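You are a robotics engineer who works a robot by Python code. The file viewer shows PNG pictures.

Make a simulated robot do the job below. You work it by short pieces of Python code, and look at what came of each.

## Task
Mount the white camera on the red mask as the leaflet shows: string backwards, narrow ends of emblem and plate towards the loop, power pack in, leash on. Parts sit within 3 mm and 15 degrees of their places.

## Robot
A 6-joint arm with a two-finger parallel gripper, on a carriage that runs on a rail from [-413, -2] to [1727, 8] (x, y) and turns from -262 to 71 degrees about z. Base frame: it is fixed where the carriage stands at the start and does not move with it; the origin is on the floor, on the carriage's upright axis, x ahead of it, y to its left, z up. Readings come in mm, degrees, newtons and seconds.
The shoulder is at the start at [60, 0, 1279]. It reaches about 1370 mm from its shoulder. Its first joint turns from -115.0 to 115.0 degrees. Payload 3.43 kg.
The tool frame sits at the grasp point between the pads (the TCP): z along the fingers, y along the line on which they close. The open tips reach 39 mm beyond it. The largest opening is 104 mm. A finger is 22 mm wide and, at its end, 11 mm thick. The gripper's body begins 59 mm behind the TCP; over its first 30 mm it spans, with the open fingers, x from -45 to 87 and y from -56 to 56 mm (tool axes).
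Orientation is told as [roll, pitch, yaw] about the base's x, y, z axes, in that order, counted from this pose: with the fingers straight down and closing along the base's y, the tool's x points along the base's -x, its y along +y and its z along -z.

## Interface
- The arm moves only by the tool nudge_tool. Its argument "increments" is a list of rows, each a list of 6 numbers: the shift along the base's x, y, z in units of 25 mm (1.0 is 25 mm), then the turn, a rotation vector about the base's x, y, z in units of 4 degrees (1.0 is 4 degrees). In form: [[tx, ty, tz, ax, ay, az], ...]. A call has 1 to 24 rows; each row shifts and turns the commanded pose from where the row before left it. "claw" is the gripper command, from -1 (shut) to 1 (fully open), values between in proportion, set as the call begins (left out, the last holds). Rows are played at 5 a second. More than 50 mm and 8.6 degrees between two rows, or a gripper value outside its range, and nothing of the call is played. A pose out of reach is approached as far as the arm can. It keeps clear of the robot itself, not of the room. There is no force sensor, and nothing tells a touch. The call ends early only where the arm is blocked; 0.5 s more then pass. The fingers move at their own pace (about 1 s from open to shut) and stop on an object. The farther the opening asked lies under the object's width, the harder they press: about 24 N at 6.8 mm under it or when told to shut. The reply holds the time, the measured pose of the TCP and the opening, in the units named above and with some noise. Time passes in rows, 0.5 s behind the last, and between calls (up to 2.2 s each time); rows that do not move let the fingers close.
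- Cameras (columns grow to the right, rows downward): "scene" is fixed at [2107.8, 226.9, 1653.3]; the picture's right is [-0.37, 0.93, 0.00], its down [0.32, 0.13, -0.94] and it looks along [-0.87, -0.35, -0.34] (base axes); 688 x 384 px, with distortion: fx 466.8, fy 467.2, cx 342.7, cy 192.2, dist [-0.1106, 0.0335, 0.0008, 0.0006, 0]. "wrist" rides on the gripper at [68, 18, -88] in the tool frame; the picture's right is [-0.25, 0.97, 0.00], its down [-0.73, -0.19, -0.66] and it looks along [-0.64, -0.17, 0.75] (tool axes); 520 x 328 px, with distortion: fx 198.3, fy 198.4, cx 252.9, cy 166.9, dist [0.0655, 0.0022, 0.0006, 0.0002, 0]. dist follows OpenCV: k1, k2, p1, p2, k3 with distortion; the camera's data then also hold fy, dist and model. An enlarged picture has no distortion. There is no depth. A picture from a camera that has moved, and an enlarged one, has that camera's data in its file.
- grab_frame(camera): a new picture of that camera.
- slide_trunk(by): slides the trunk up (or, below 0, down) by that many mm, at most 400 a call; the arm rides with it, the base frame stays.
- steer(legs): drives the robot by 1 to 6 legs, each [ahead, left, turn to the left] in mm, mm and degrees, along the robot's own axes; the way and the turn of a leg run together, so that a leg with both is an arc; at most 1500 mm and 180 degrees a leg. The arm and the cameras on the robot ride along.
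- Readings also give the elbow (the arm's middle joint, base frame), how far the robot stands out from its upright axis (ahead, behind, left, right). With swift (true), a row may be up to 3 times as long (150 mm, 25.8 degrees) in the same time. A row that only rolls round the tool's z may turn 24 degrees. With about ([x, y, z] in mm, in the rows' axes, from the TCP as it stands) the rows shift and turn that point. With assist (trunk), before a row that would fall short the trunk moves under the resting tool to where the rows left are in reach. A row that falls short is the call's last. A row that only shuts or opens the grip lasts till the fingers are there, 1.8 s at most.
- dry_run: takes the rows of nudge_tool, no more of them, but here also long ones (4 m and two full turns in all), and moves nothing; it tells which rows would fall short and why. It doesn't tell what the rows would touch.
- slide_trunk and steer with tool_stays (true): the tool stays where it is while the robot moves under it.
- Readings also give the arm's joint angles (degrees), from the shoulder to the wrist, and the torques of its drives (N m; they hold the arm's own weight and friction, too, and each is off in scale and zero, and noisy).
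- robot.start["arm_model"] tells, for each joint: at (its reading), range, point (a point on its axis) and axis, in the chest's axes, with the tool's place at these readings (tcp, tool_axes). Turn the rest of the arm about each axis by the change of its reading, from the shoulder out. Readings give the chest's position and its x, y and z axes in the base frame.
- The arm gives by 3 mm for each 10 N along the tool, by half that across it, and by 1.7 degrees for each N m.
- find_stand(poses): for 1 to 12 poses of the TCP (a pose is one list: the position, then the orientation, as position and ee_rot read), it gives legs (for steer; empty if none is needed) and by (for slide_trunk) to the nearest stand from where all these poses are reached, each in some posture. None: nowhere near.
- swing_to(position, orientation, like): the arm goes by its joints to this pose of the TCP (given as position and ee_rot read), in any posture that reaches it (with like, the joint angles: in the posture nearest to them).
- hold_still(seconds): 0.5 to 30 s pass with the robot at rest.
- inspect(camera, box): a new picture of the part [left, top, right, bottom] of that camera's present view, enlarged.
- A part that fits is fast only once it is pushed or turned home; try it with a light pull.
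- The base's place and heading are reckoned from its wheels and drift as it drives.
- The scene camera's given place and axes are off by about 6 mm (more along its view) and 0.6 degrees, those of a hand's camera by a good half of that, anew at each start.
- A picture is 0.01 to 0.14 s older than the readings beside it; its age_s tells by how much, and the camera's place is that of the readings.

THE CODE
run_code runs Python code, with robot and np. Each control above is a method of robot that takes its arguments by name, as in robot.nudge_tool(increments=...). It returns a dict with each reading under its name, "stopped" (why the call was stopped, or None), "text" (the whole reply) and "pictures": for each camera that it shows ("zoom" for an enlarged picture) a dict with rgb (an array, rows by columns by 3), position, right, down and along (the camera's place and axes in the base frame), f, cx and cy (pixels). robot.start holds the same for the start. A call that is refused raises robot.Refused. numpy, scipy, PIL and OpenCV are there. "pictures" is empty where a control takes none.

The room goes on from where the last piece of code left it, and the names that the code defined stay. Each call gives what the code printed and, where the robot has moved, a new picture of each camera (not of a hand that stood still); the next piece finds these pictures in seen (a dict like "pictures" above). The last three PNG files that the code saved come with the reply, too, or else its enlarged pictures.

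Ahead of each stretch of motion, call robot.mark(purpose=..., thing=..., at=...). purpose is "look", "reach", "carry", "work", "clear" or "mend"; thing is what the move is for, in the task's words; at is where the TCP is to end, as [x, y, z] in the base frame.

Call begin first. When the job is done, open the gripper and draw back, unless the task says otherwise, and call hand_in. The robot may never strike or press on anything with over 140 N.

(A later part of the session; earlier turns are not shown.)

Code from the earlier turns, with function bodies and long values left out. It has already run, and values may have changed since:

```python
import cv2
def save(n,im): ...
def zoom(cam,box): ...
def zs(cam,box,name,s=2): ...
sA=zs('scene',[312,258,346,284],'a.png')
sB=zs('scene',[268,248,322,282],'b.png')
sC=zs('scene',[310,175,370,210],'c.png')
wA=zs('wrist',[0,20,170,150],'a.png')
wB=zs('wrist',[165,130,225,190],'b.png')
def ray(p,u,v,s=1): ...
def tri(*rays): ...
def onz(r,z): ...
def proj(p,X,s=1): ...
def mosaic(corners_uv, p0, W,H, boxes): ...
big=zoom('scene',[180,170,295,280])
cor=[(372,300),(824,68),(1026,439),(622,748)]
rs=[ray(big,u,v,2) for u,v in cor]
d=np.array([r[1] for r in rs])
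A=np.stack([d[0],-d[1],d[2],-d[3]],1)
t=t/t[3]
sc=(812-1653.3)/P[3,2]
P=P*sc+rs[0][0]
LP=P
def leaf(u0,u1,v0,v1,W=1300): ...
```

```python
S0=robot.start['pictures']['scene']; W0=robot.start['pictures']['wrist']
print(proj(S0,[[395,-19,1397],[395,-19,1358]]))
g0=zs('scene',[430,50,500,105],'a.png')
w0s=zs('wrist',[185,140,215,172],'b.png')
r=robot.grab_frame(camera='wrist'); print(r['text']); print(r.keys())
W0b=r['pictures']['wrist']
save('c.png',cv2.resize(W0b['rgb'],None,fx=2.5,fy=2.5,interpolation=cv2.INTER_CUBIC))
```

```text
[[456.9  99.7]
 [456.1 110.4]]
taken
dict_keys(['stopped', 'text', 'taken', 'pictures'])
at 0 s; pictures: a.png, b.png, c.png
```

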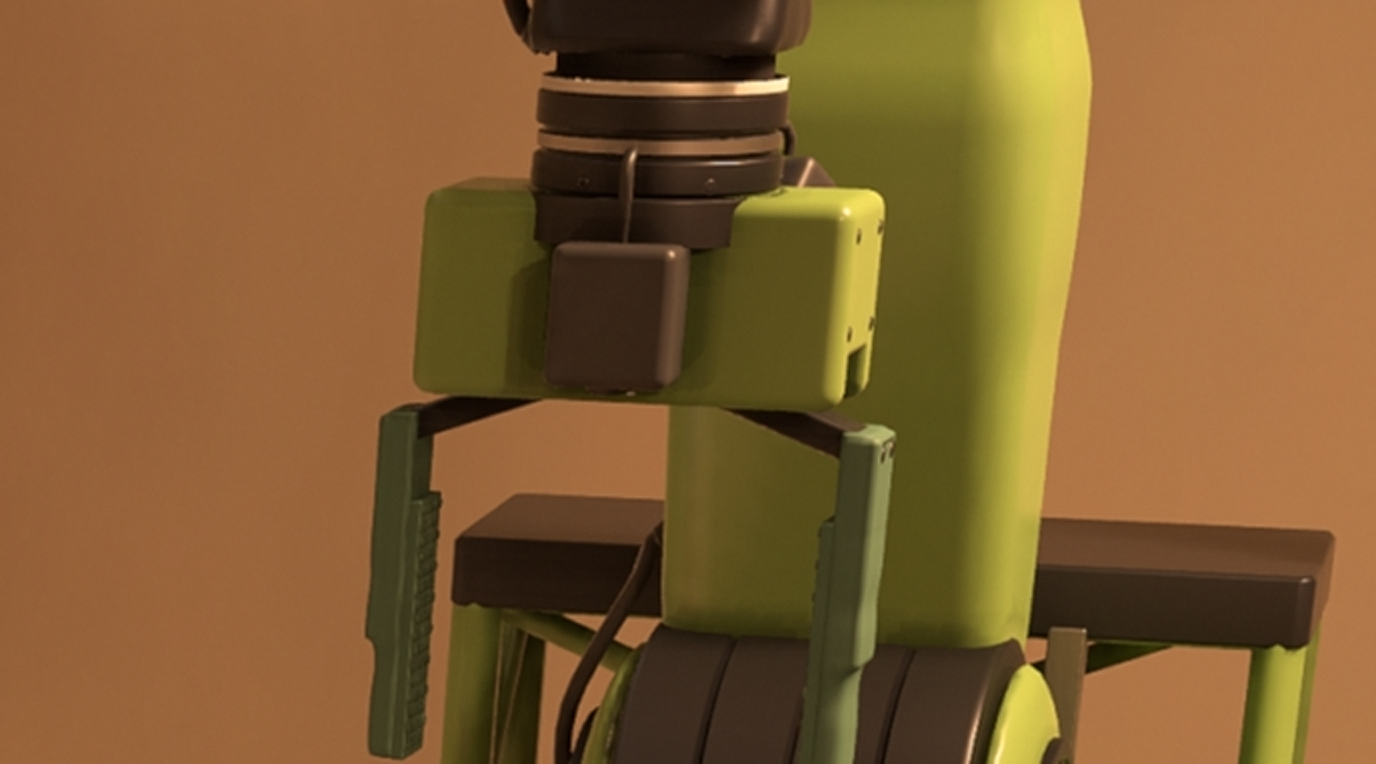

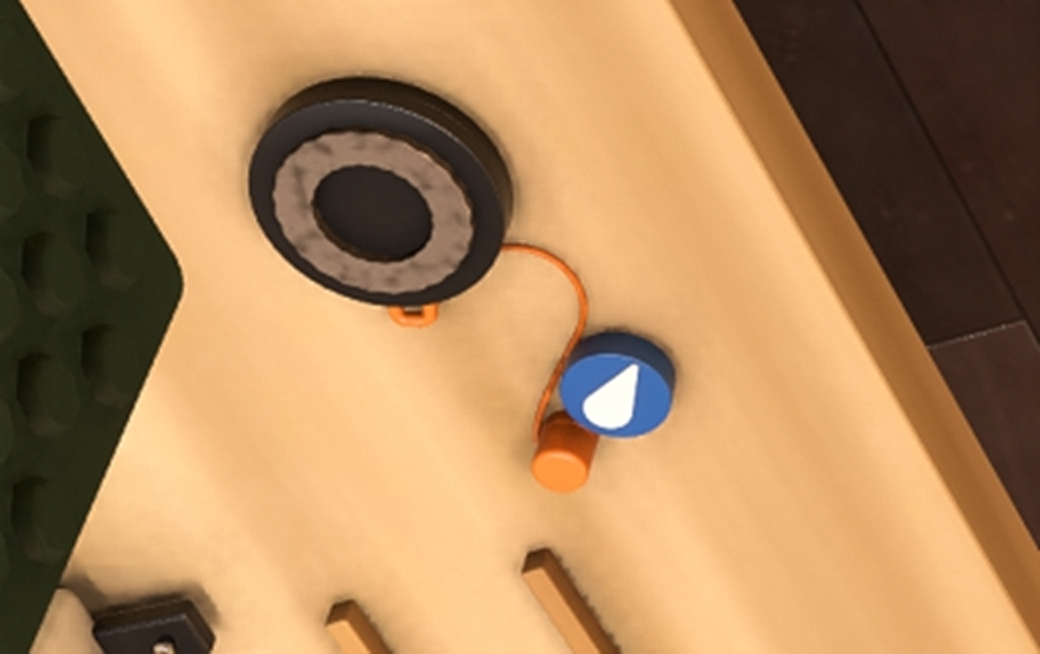

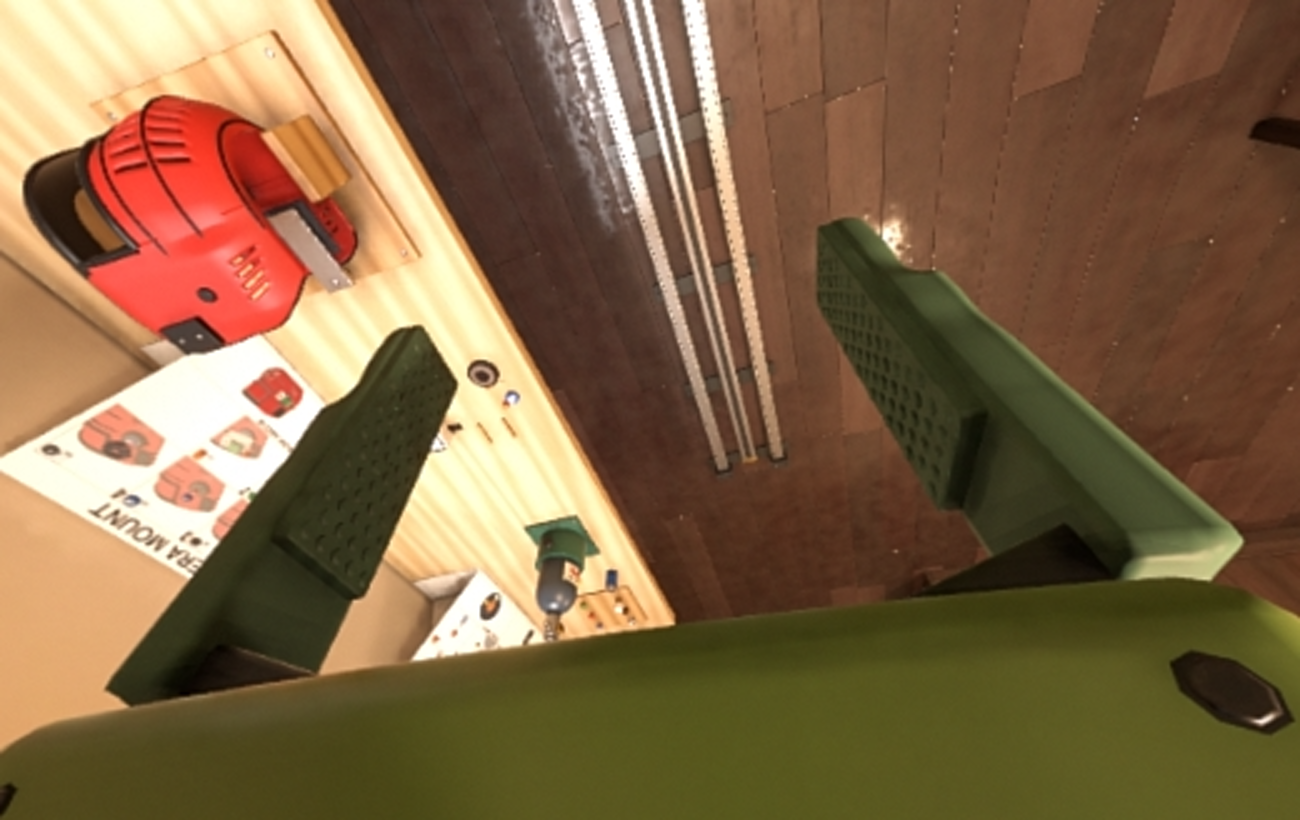

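```python
from scipy.spatial.transform import Rotation as Ro, Slerp
R0=np.diag([-1.,1.,-1.])
def Rof(rpy): return Ro.from_euler('xyz',rpy,degrees=True).as_matrix()@R0
def rpyof(R): return Ro.from_matrix(R@R0).as_euler('xyz',degrees=True)
class St: pass
st=St(); st.p=np.array(robot.start['position'],float); st.R=Rof(robot.start['ee_rot']); st.last=robot.start; st.log=[]
def plan(wps,v=40.,w=7.5,ease=2):
    # wps: list of (pos,R); smooth rows through them
    P=[st.p]+[np.array(a,float) for a,b in wps]; Rs=[st.R]+[b for a,b in wps]
    seg=[max(np.linalg.norm(P[i+1]-P[i])/v, np.degrees(Ro.from_matrix(Rs[i+1]@Rs[i].T).magnitude())/w,1e-6) for i in range(len(wps))]
    T=np.r_[0,np.cumsum(seg)]
    n=1
    while True:
        k=np.arange(n)+0.5
        sp=np.minimum(1,np.minimum(k,n-k)/ease) if ease>0 else np.ones(n)
        if sp.sum()>=T[-1]-1e-9: break
        n+=1
    s=np.cumsum(sp)/sp.sum()*T[-1]; s[-1]=T[-1]
    sl=Slerp(T,Ro.from_matrix(Rs))
    ps=np.stack([np.interp(s,T,np.array(P)[:,i]) for i in range(3)],1); rr=sl(s).as_matrix()
    if len(wps)>1 and n>3:
        q=np.vstack([st.p,ps]); q2=q.copy(); q2[1:-1]=0.2*q[:-2]+0.6*q[1:-1]+0.2*q[2:]; ps=q2[1:]
    rows=[];pp=st.p;pr=st.R
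    for a,b in zip(ps,rr):
        rows.append(list((a-pp)/25)+list(np.degrees(Ro.from_matrix(b@pr.T).as_rotvec())/4)); pp=a;pr=b
    return [[float(x) for x in r] for r in rows]
def show(r):
    print('t',r['clock'],'pos',r['position'],'rot',r['ee_rot'],'w',r['gripper_width'],'stopped',r['stopped'])
    print('  cmd',st.p,rpyof(st.R),'q',r['joint angles'],'tau',r['joint torques'])
def play(rows,width=None):
    for i in range(0,len(rows),24):
        ch=rows[i:i+24]; kw={}
        if width is not None and i==0: kw['claw']=float(np.clip(width/52.-1,-1,1))
        r=robot.nudge_tool(increments=ch,**kw)
        for q in ch:
            st.p=st.p+np.array(q[:3])*25; st.R=Ro.from_rotvec(np.radians(np.array(q[3:])*4)).as_matrix()@st.R
        st.last=r; st.log.append((st.p.copy(),st.R.copy(),r['position'],r['ee_rot'],r['gripper_width'],r['joint angles'],r['joint torques']))
        if r['stopped']:
            print(r['text']); break
    show(r); return r
def go(wps,width=None,**k): return play(plan(wps,**k),width)
def Y(a): return Rof([0,0,a])
rows=plan([([690,-360,1040],Y(-13)),([716,-385,950],Y(-14))])
print(len(rows)); print(robot.dry_run(increments=rows)['text'])
robot.mark(purpose='reach',thing='black ring with the string',at=[718,-385,840])
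r=play(rows,width=72)
print(r['text']); print(r['pictures'].keys())
```

```text
19
would fall short: row 9, 10, 11, 12, 13, 14, 15, 16, 17, 18, 19 (row 9: the arm would meet the robot's body; short by 36.0 mm and 1.0 degrees; no clear posture reaches the last pose from here; with assist the robot looks for a place from which the rows are in reach)
t 2.3 pos [540.8, -187.1, 1223.1] rot [0.1, -0.1, -8.4] w 72.0 stopped None
  cmd [ 716. -385.  950.] [  0.   0. -14.] q [21.3, 27.2, 0.0, 138.5, 0.3, 14.2, -13.3] tau [-0.31, -28.64, 0.12, -3.35, -0.1, -0.01, 0.0]
clock: 2.3
position: [540.8, -187.1, 1223.1]
ee_rot: [0.1, -0.1, -8.4]
gripper_width: 72.0
joint angles: [21.3, 27.2, 0.0, 138.5, 0.3, 14.2, -13.3]
joint torques: [-0.31, -28.64, 0.12, -3.35, -0.1, -0.01, 0.0]
elbow: [393.1, -128.9, 1867.1]
out of reach, approached as far as the arm can: row 9 (row 9: the arm would meet the robot's body; short by 34.0 mm and 1.0 degrees)
joints allow a turn about the tool's z of: [180.0, -160.0]
trunk travel left (down, up): [-894.0, 96.0]
robot x, y, heading: [-1.4, -0.2, -0.1]
stands out: [1957.0, 644.0, 400.0, 250.0]
chest position: [0.7, -0.9, 1278.6]
chest axes: [[1.0, 0.0, -0.0003], [0.0, 1.0, 0.0002], [0.0003, -0.0002, 1.0]]
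dict_keys([])
at 2 s; pictures: scene, wrist
```

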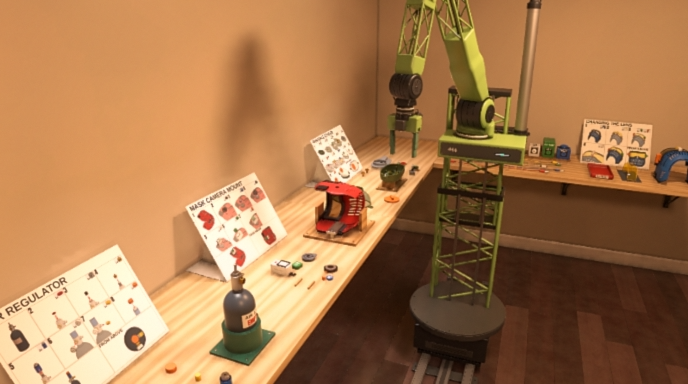

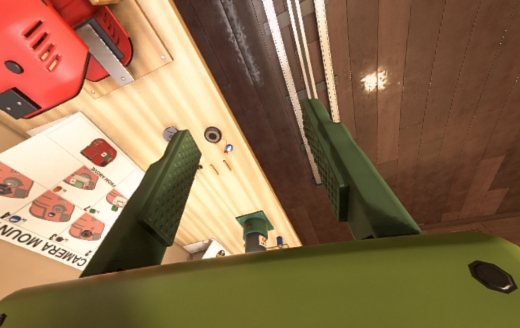

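```python
def sync():
    st.p=np.array(st.last['position'],float); st.R=Rof(st.last['ee_rot'])
sync()
poses=[[718,-385,835,0,0,-14],[779,-362,835,0,0,120],[690,-500,835,0,0,135],[810,-540,845,0,0,95],[430,-474,1050,0,0,0],[430,-474,1200,0,0,0],[620,-430,1200,0,0,60],[750,-520,835,0,0,70],[430,-474,1100,0,0,-90]]
r=robot.find_stand(poses=poses); print(r['text'])
for ps in poses: print(ps,robot.find_stand(poses=[ps])['text'])
W1=seen['wrist']; S1=seen['scene']
print(W1['position'],W1['along'])
w1a=zs('wrist',[155,115,245,180],'a.png')
w1b=zs('wrist',[0,30,140,130],'b.png')
g1=zs('scene',[375,105,435,165],'c.png')
```

```text
legs: [[0.0, 0.0, -30.0]]
by: 0.0
[718, -385, 835, 0, 0, -14] legs: [[0.0, 0.0, -15.0]]
by: 0.0
[779, -362, 835, 0, 0, 120] legs: [[0.0, 0.0, -15.0]]
by: 0.0
[690, -500, 835, 0, 0, 135] legs: [[-69.7, -0.3, 0.0], [0.0, 0.0, -15.0]]
by: 0.0
[810, -540, 845, 0, 0, 95] legs: [[0.0, 0.0, -15.0]]
by: -100.0
[430, -474, 1050, 0, 0, 0] legs: [[0.0, 0.0, 15.0]]
by: 0.0
[430, -474, 1200, 0, 0, 0] legs: [[0.0, 0.0, 15.0]]
by: 0.0
[620, -430, 1200, 0, 0, 60] legs: [[-69.7, -0.3, 0.0], [0.0, 0.0, -15.0]]
by: 0.0
[750, -520, 835, 0, 0, 70] legs: [[0.0, 0.0, -15.0]]
by: 0.0
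[430, -474, 1100, 0, 0, -90] legs: [[0.0, 0.0, 15.0]]
by: 0.0
[ 475.6 -159.2 1309.6] [ 0.6 -0.3 -0.8]
at 2 s; pictures: scene, wrist, a.png, b.png, c.png
```

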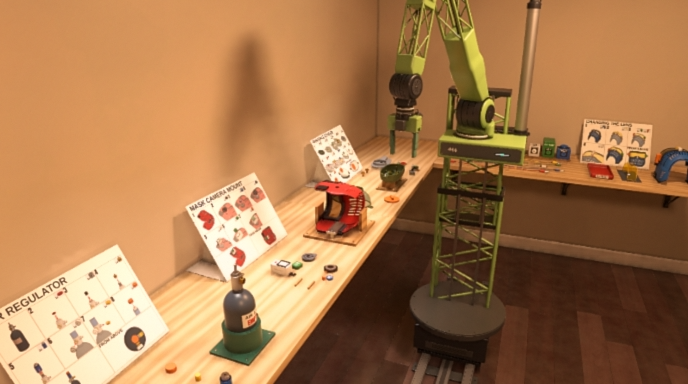

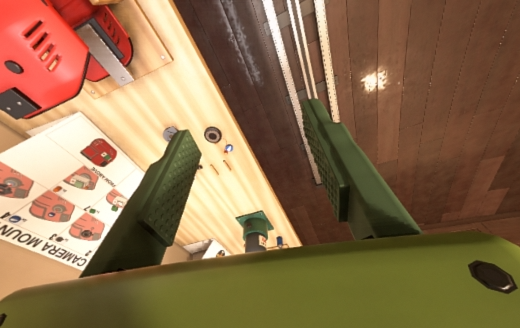

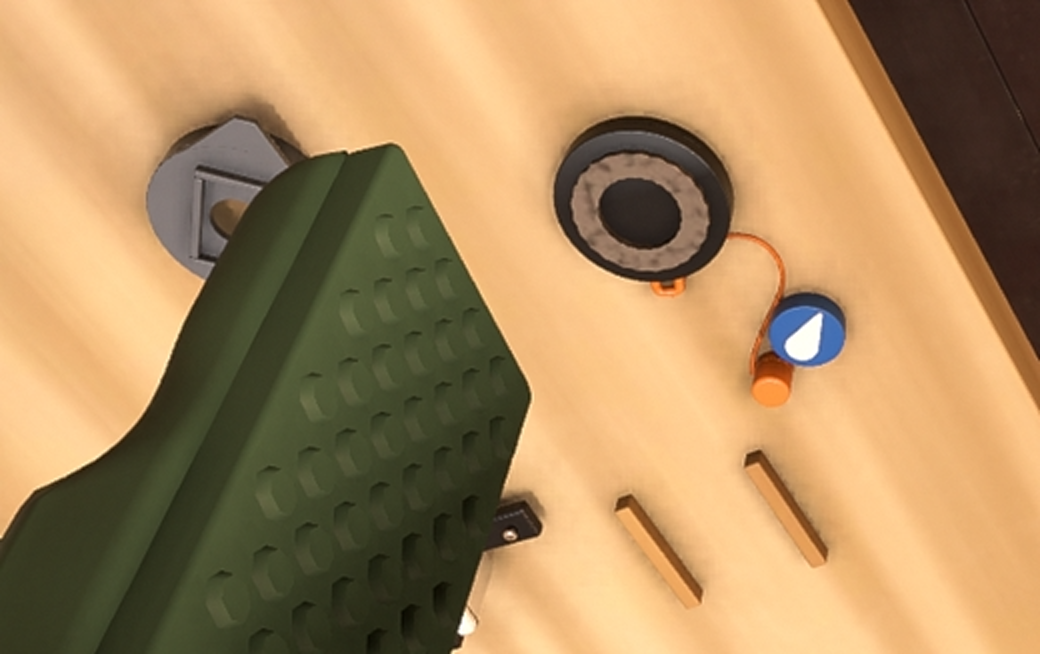

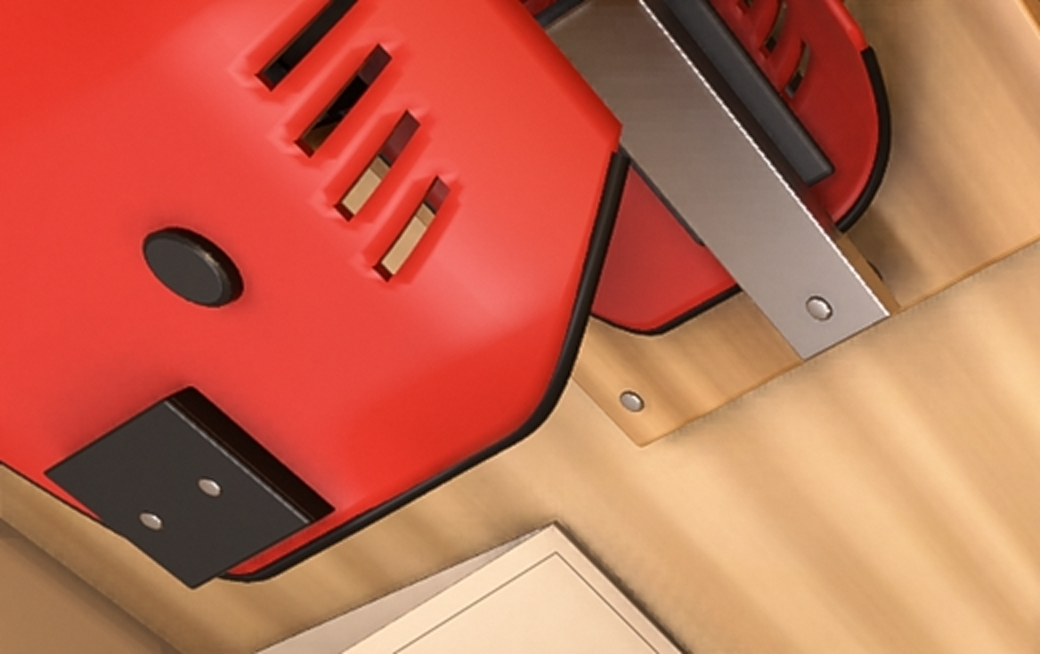

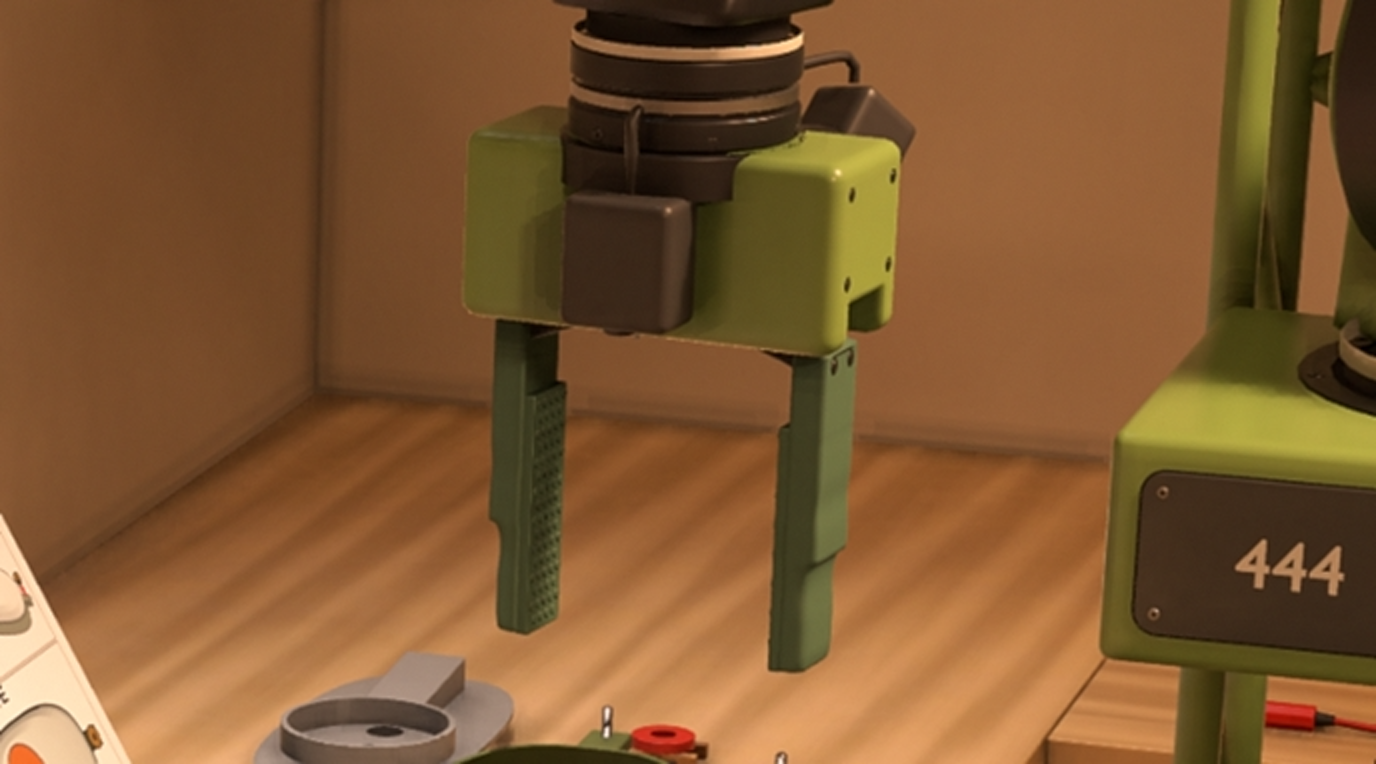

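```python
robot.mark(purpose='reach',thing='black ring with the string',at=[718,-385,840])
r=robot.steer(legs=[[0,0,-36]],tool_stays=True); print(r['text']); st.last=r
if not r['stopped']:
    r=robot.slide_trunk(by=-260); print(r['text']); st.last=r
sync()
rows=plan([([716,-385,950],Y(-14))])
print(len(rows)); print(robot.dry_run(increments=rows)['text'])
```

```text
clock: 7.7
position: [541.2, -187.1, 1222.6]
ee_rot: [0.0, 0.0, -8.5]
gripper_width: 72.0
joint angles: [-18.9, 27.2, 0.0, 138.6, -0.1, 14.2, -8.6]
joint torques: [0.75, -27.73, -0.06, -3.84, -0.01, 0.2, -0.01]
elbow: [388.9, -142.3, 1870.6]
trunk travel left (down, up): [-894.0, 96.0]
robot x, y, heading: [1.3, -0.7, -35.8]
stands out: [1659.0, 599.0, 1264.0, 489.0]
chest position: [0.5, -0.6, 1278.6]
chest axes: [[0.8099, -0.5866, -0.0001], [0.5866, 0.8099, 0.0], [0.0001, -0.0001, 1.0]]
clock: 11.3
position: [542.1, -186.6, 963.6]
ee_rot: [0.0, 0.0, -8.4]
gripper_width: 72.0
joint angles: [-18.9, 27.3, 0.0, 138.6, 0.0, 14.1, -8.6]
joint torques: [0.62, -27.63, 0.41, -3.89, -0.01, 0.02, -0.01]
elbow: [389.1, -141.6, 1609.9]
trunk travel left (down, up): [-634.0, 356.0]
robot x, y, heading: [1.3, -0.7, -35.8]
stands out: [1659.0, 599.0, 1263.0, 488.0]
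chest position: [-0.8, -0.2, 1020.9]
chest axes: [[0.8101, -0.5863, 0.0001], [0.5863, 0.8101, 0.0], [0.0, 0.0, 1.0]]
9
every row is in reach
at 11 s; pictures: scene, wrist
```

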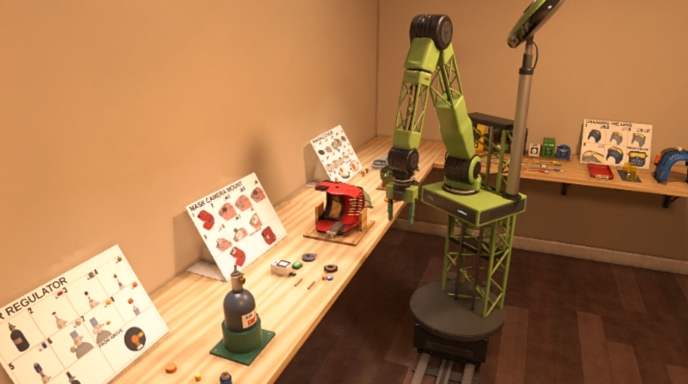

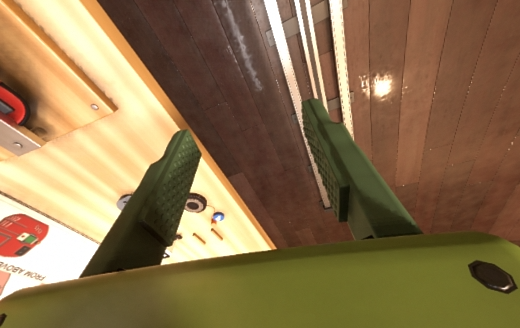

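```python
W2=seen['wrist']; p2=st.last
w2a=zs('wrist',[160,185,240,250],'a.png')
w2b=zoom('wrist',[0,80,120,160])
g2=zoom('scene',[370,160,440,230])
r=play(rows)
p3=r
w3a=zs('wrist',[170,70,350,190],'b.png')
g3=zs('scene',[300,225,360,285],'c.png')
```

```text
t 13.5 pos [714.4, -383.5, 948.6] rot [0.2, 0.2, -14.0] w 72.0 stopped None
  cmd [ 716. -385.  950.] [  0.   0. -14.] q [-8.2, 38.9, 0.0, 109.1, 0.3, 32.3, -14.0] tau [0.01, -39.14, 0.31, -6.88, -0.15, 0.06, 0.03]
at 14 s; pictures: scene, wrist, a.png, b.png, c.png
```

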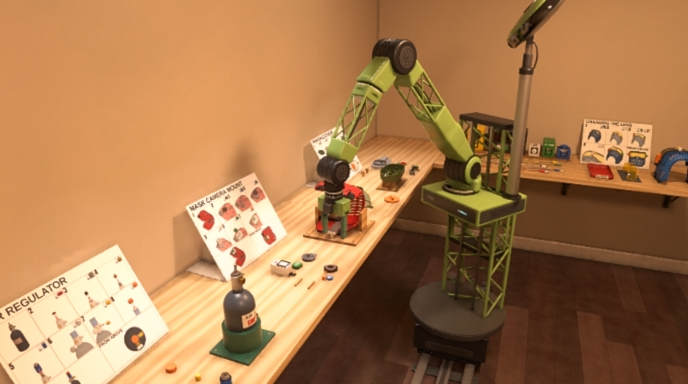

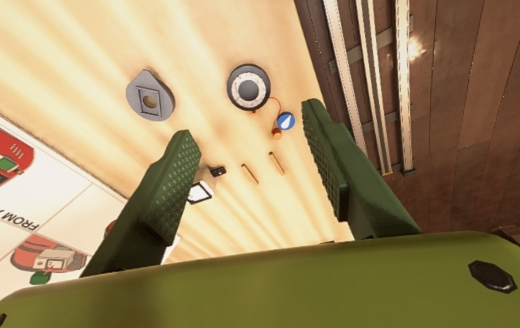

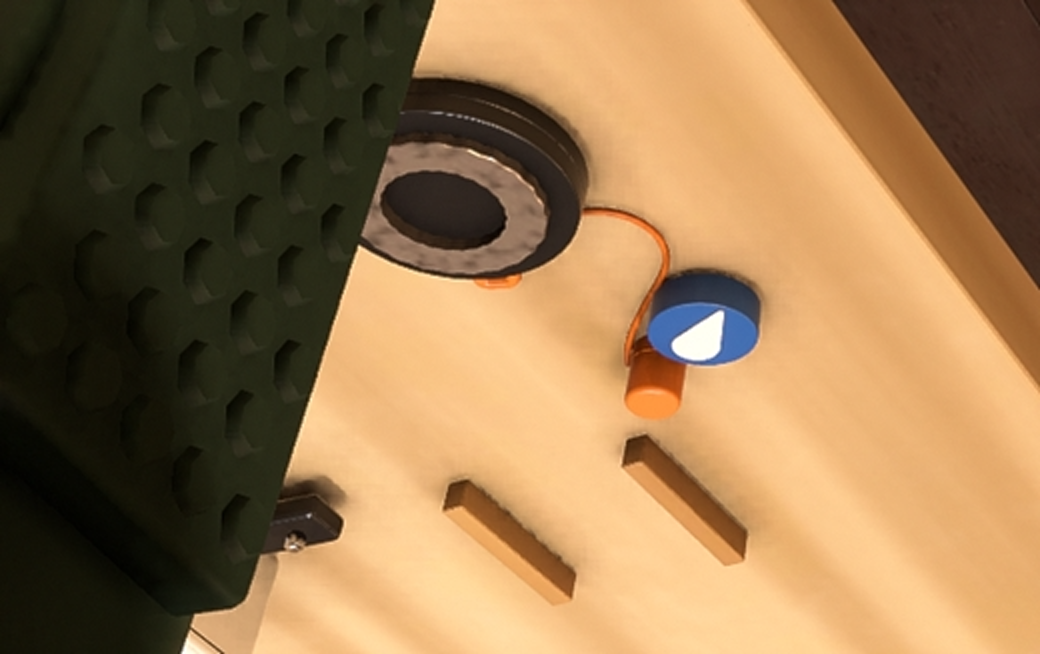

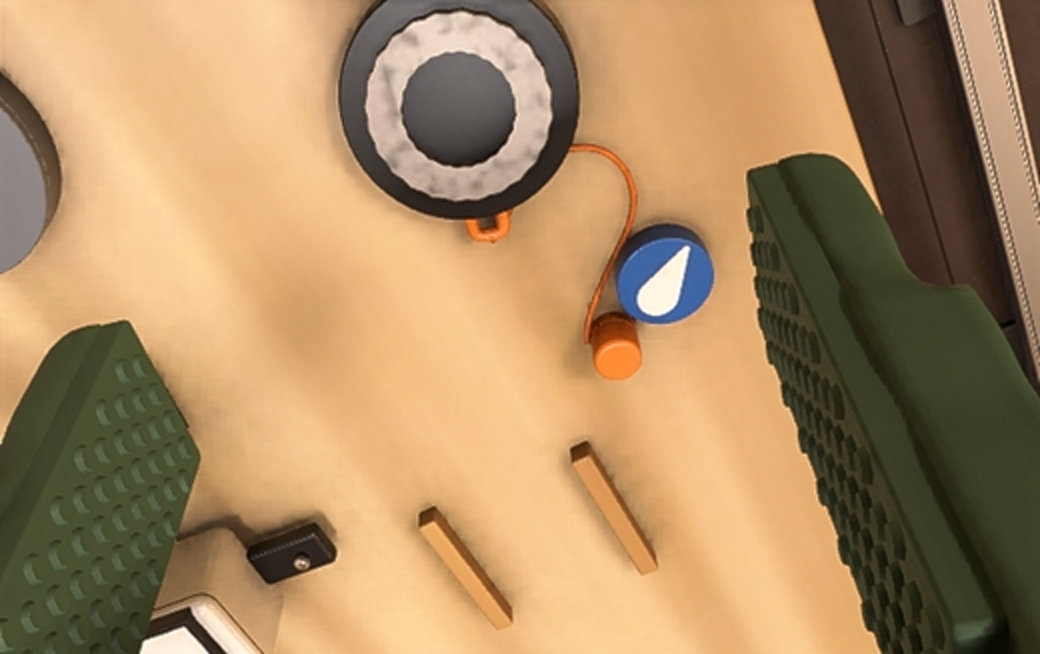

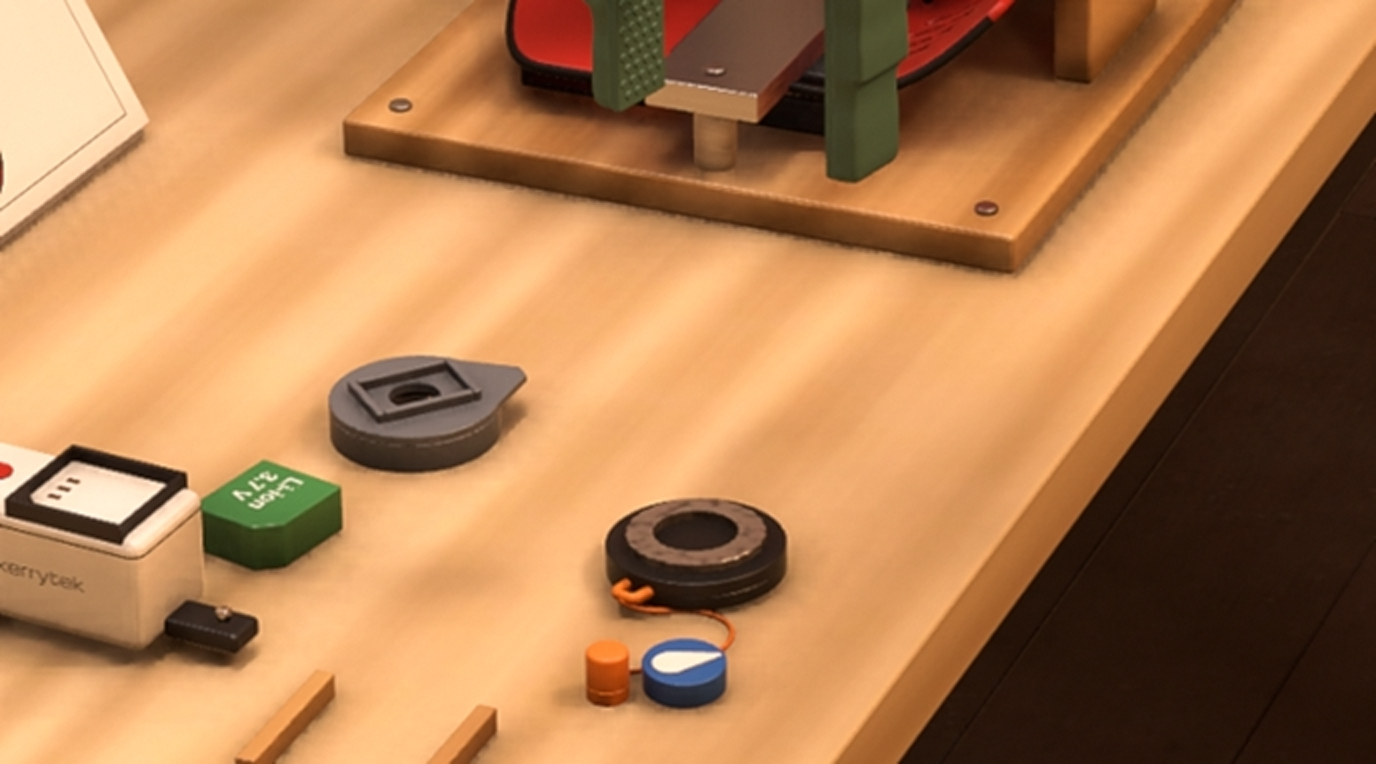

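```python
W3=seen['wrist']
w3b=zs('wrist',[220,60,305,140],'a.png')
w3c=zs('wrist',[262,105,302,140],'b.png')
w3d=zs('wrist',[115,62,185,127],'c.png')
print(W3['position'],w3b['f'],w3c['f'],w3d['f'])
```

```text
[ 653.1 -349.5 1036. ] 829.1 1868.7 1018.7
at 14 s; pictures: a.png, b.png, c.png
```

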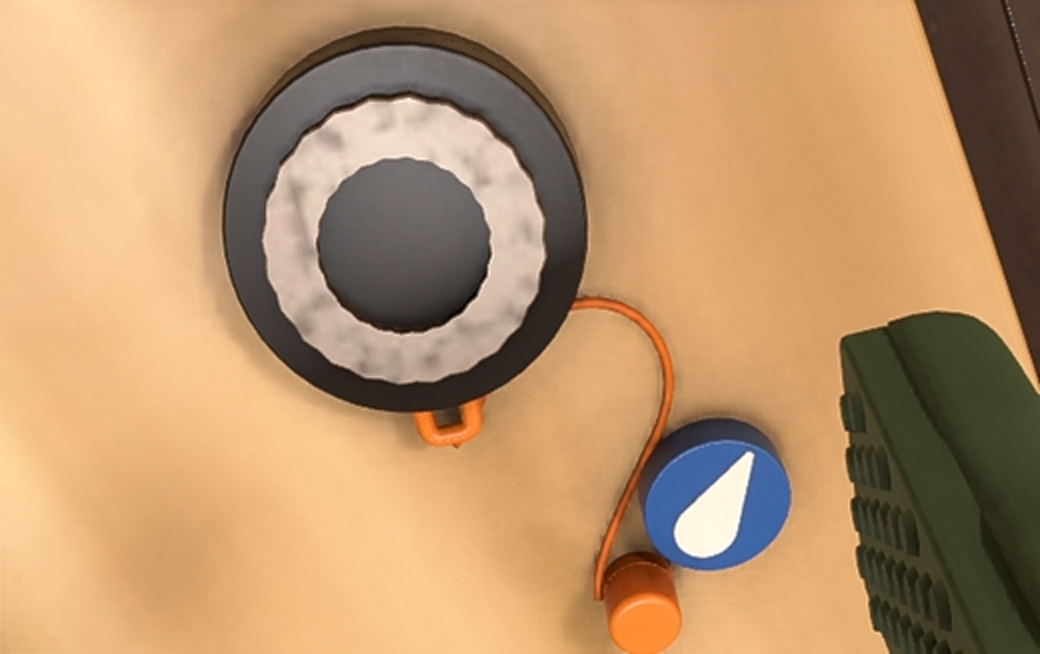

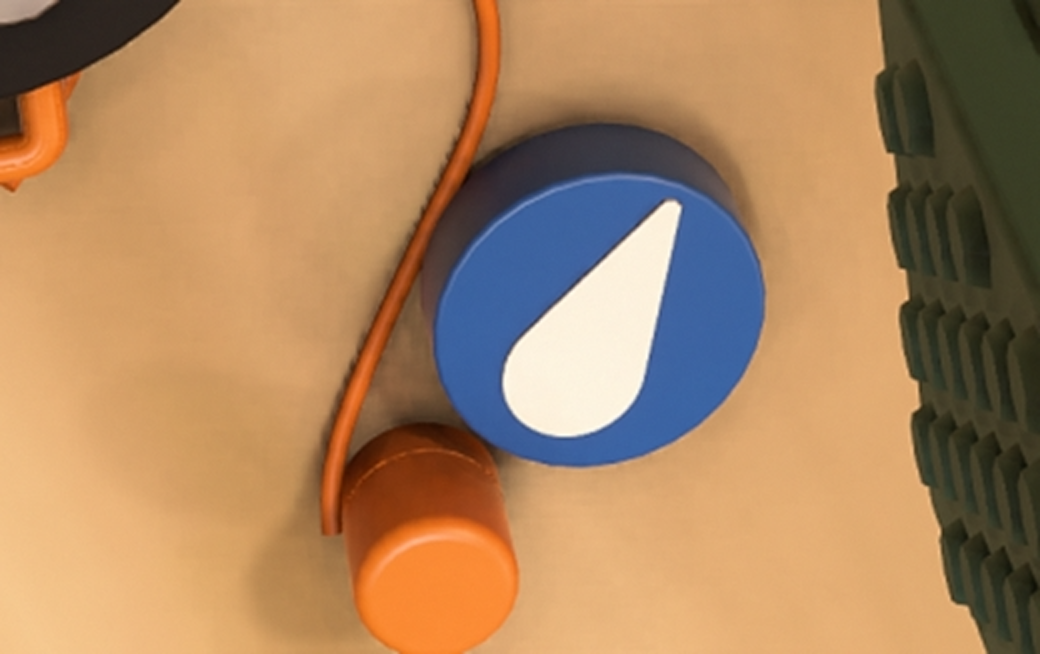

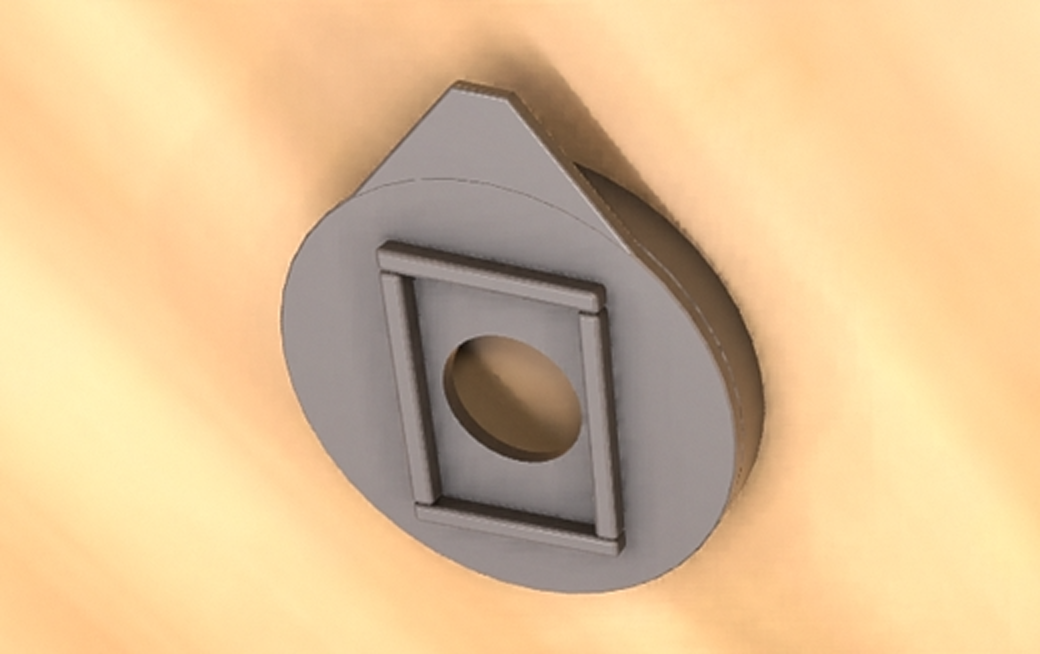

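```python
f3L=zs('wrist',[160,120,215,175],'a.png')
f3R=zs('wrist',[285,90,340,145],'b.png')
g3b=zs('scene',[315,215,355,245],'c.png')
Rt=Rof(p3['ee_rot']); pt=np.array(p3['position'])
for sy in (-1,1):
    for sx in (-1,1):
        X=pt+Rt@np.array([11*sx,36*sy,39]); print(sx,sy,proj(f3L,X,2),proj(f3R,X,2),proj(g3b,X,2))
np.set_printoptions(precision=4,suppress=True)
for pic,rd in ((W0,robot.start),(W2,p2),(W3,p3)):
    Rt=Rof(rd['ee_rot']); print(Rt.T@(pic['position']-np.array(rd['position'])),Rt.T@pic['right'],Rt.T@pic['down'],Rt.T@pic['along'])
np.set_printoptions(precision=2,suppress=True)
```

```text
-1 -1 [[786.1 329.8]] [[-699.8  685.7]] [[318.5 646.2]]
1 -1 [[641.8  35.3]] [[-844.9  389.5]] [[413.6 591.5]]
-1 1 [[1905.9   82.7]] [[426.4 437.2]] [[723.1 777.7]]
1 1 [[1870.4 -265.9]] [[390.7  86.6]] [[816.4 720.3]]
[ 68.1989  16.9512 -86.6   ] [-0.252   0.9677 -0.0008] [-0.7292 -0.1904 -0.6572] [-0.6362 -0.1651  0.7537]
[ 69.045   18.5123 -86.6   ] [-0.252   0.9678 -0.0002] [-0.7307 -0.1905 -0.6557] [-0.6346 -0.1651  0.755 ]
[ 68.0091  18.4644 -87.0992] [-0.2511  0.968  -0.0011] [-0.7295 -0.19   -0.6571] [-0.6363 -0.1642  0.7538]
at 14 s; pictures: a.png, b.png, c.png
```

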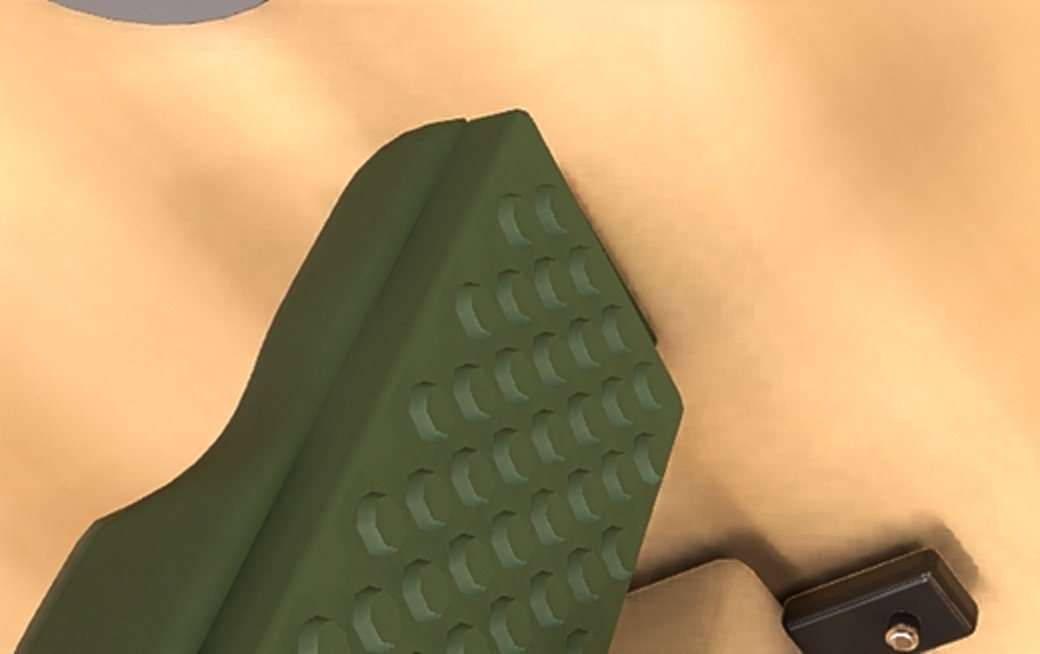

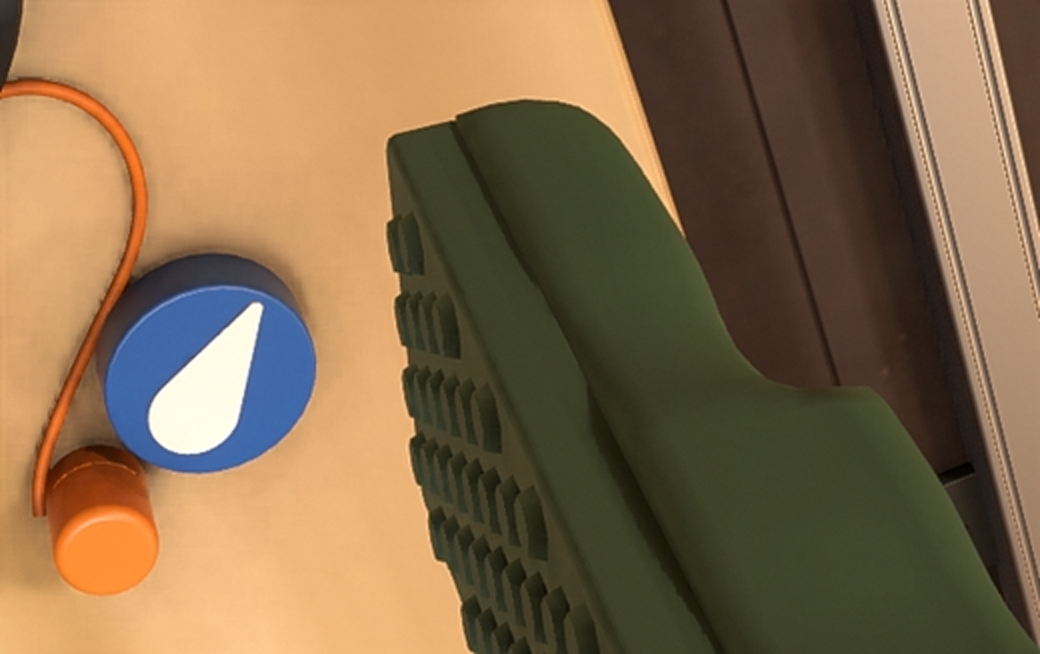

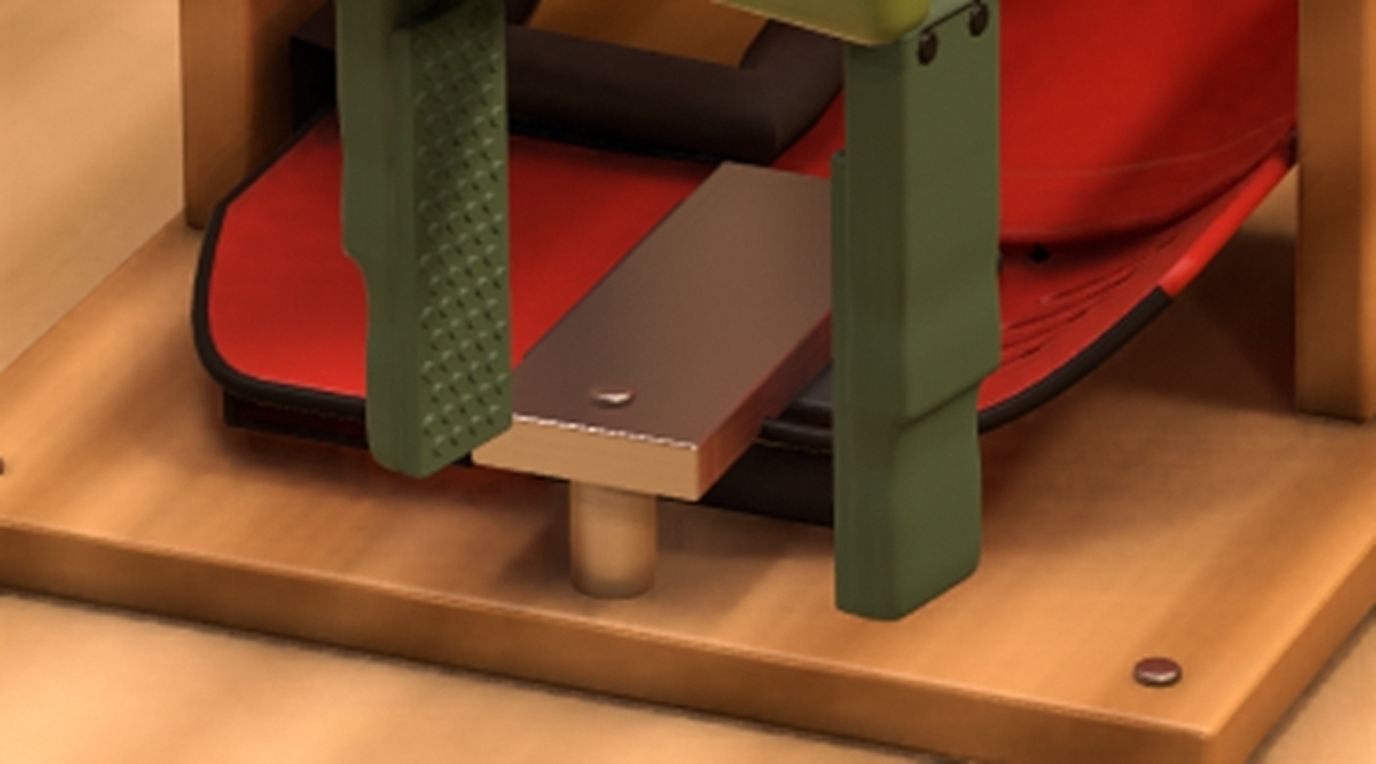

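```python
for k in range(3):
    q=robot.grab_frame(camera='wrist')['pictures']['wrist']; print(q['position'],q['along']*1000,q['age_s'])
print(w3b['position'],f3L['position'])
def crop(p,u,v,h=40,s=2,mag=4):
    im=cv2.resize(p['rgb'],None,fx=s,fy=s,interpolation=cv2.INTER_CUBIC)
    M=np.array([[mag,0,-(u-h)*mag],[0,mag,-(v-h)*mag]],float)
    c=cv2.warpAffine(im,M,(2*h*mag,2*h*mag),flags=cv2.INTER_CUBIC)
    cv2.drawMarker(c,(h*mag,h*mag),(0,255,255),cv2.MARKER_CROSS,16,1)
    return c
def sheet(lst,name,n=5,**k):
    cs=[crop(*a,**k) for a in lst]
    for i,c in enumerate(cs): cv2.putText(c,str(i),(4,18),0,0.6,(0,255,0),2)
    while len(cs)%n: cs.append(np.zeros_like(cs[0]))
    save(name,np.vstack([np.hstack(cs[i:i+n]) for i in range(0,len(cs),n)]))
obs=[]  # (name,pic,u,v,group)
def O(n,p,u,v,g): obs.append((n,p,u,v,g))
O('ring',sA,736,258,'S');O('ring',w0s,373,211,'W0');O('ring',w1a,640,213,'W1');O('ring',w2a,444,208,'W2');O('ring',w3b,404,243,'W3')
O('etip',sA,793,541,'S');O('etip',w0s,634,367,'W0');O('etip',w1a,820,315,'W1');O('etip',w2a,720,312,'W2');O('etip',w3c,673,206,'W3')
O('cap',sA,533,532,'S');O('cap',w0s,560,470,'W0');O('cap',w1a,770,389,'W1');O('cap',w2a,653,401,'W2');O('cap',f3R,106,553,'W3')
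O('peg',sB,655,562,'S');O('peg',wB,383,455,'W0');O('peg',w1a,510,535,'W1');O('peg',w2a,294,543,'W2');O('peg',f3L,902,637,'W3')
sheet([(o[1],o[2],o[3]) for o in obs],'a.png',h=32)
save('b.png',cv2.resize(w2b['rgb'],None,fx=2,fy=2,interpolation=cv2.INTER_CUBIC))
save('c.png',cv2.resize(g2['rgb'],None,fx=2,fy=2,interpolation=cv2.INTER_CUBIC))
```

```text
[ 653.1 -349.5 1036. ] [ 575.7 -310.1 -756.6] 0.037
[ 653.1 -349.5 1036. ] [ 575.7 -310.1 -756.6] 0.037
[ 653.1 -349.5 1036. ] [ 575.7 -310.1 -756.6] 0.037
[ 653.1 -349.5 1036. ] [ 653.1 -349.5 1036. ]
at 14 s; pictures: a.png, b.png, c.png
```

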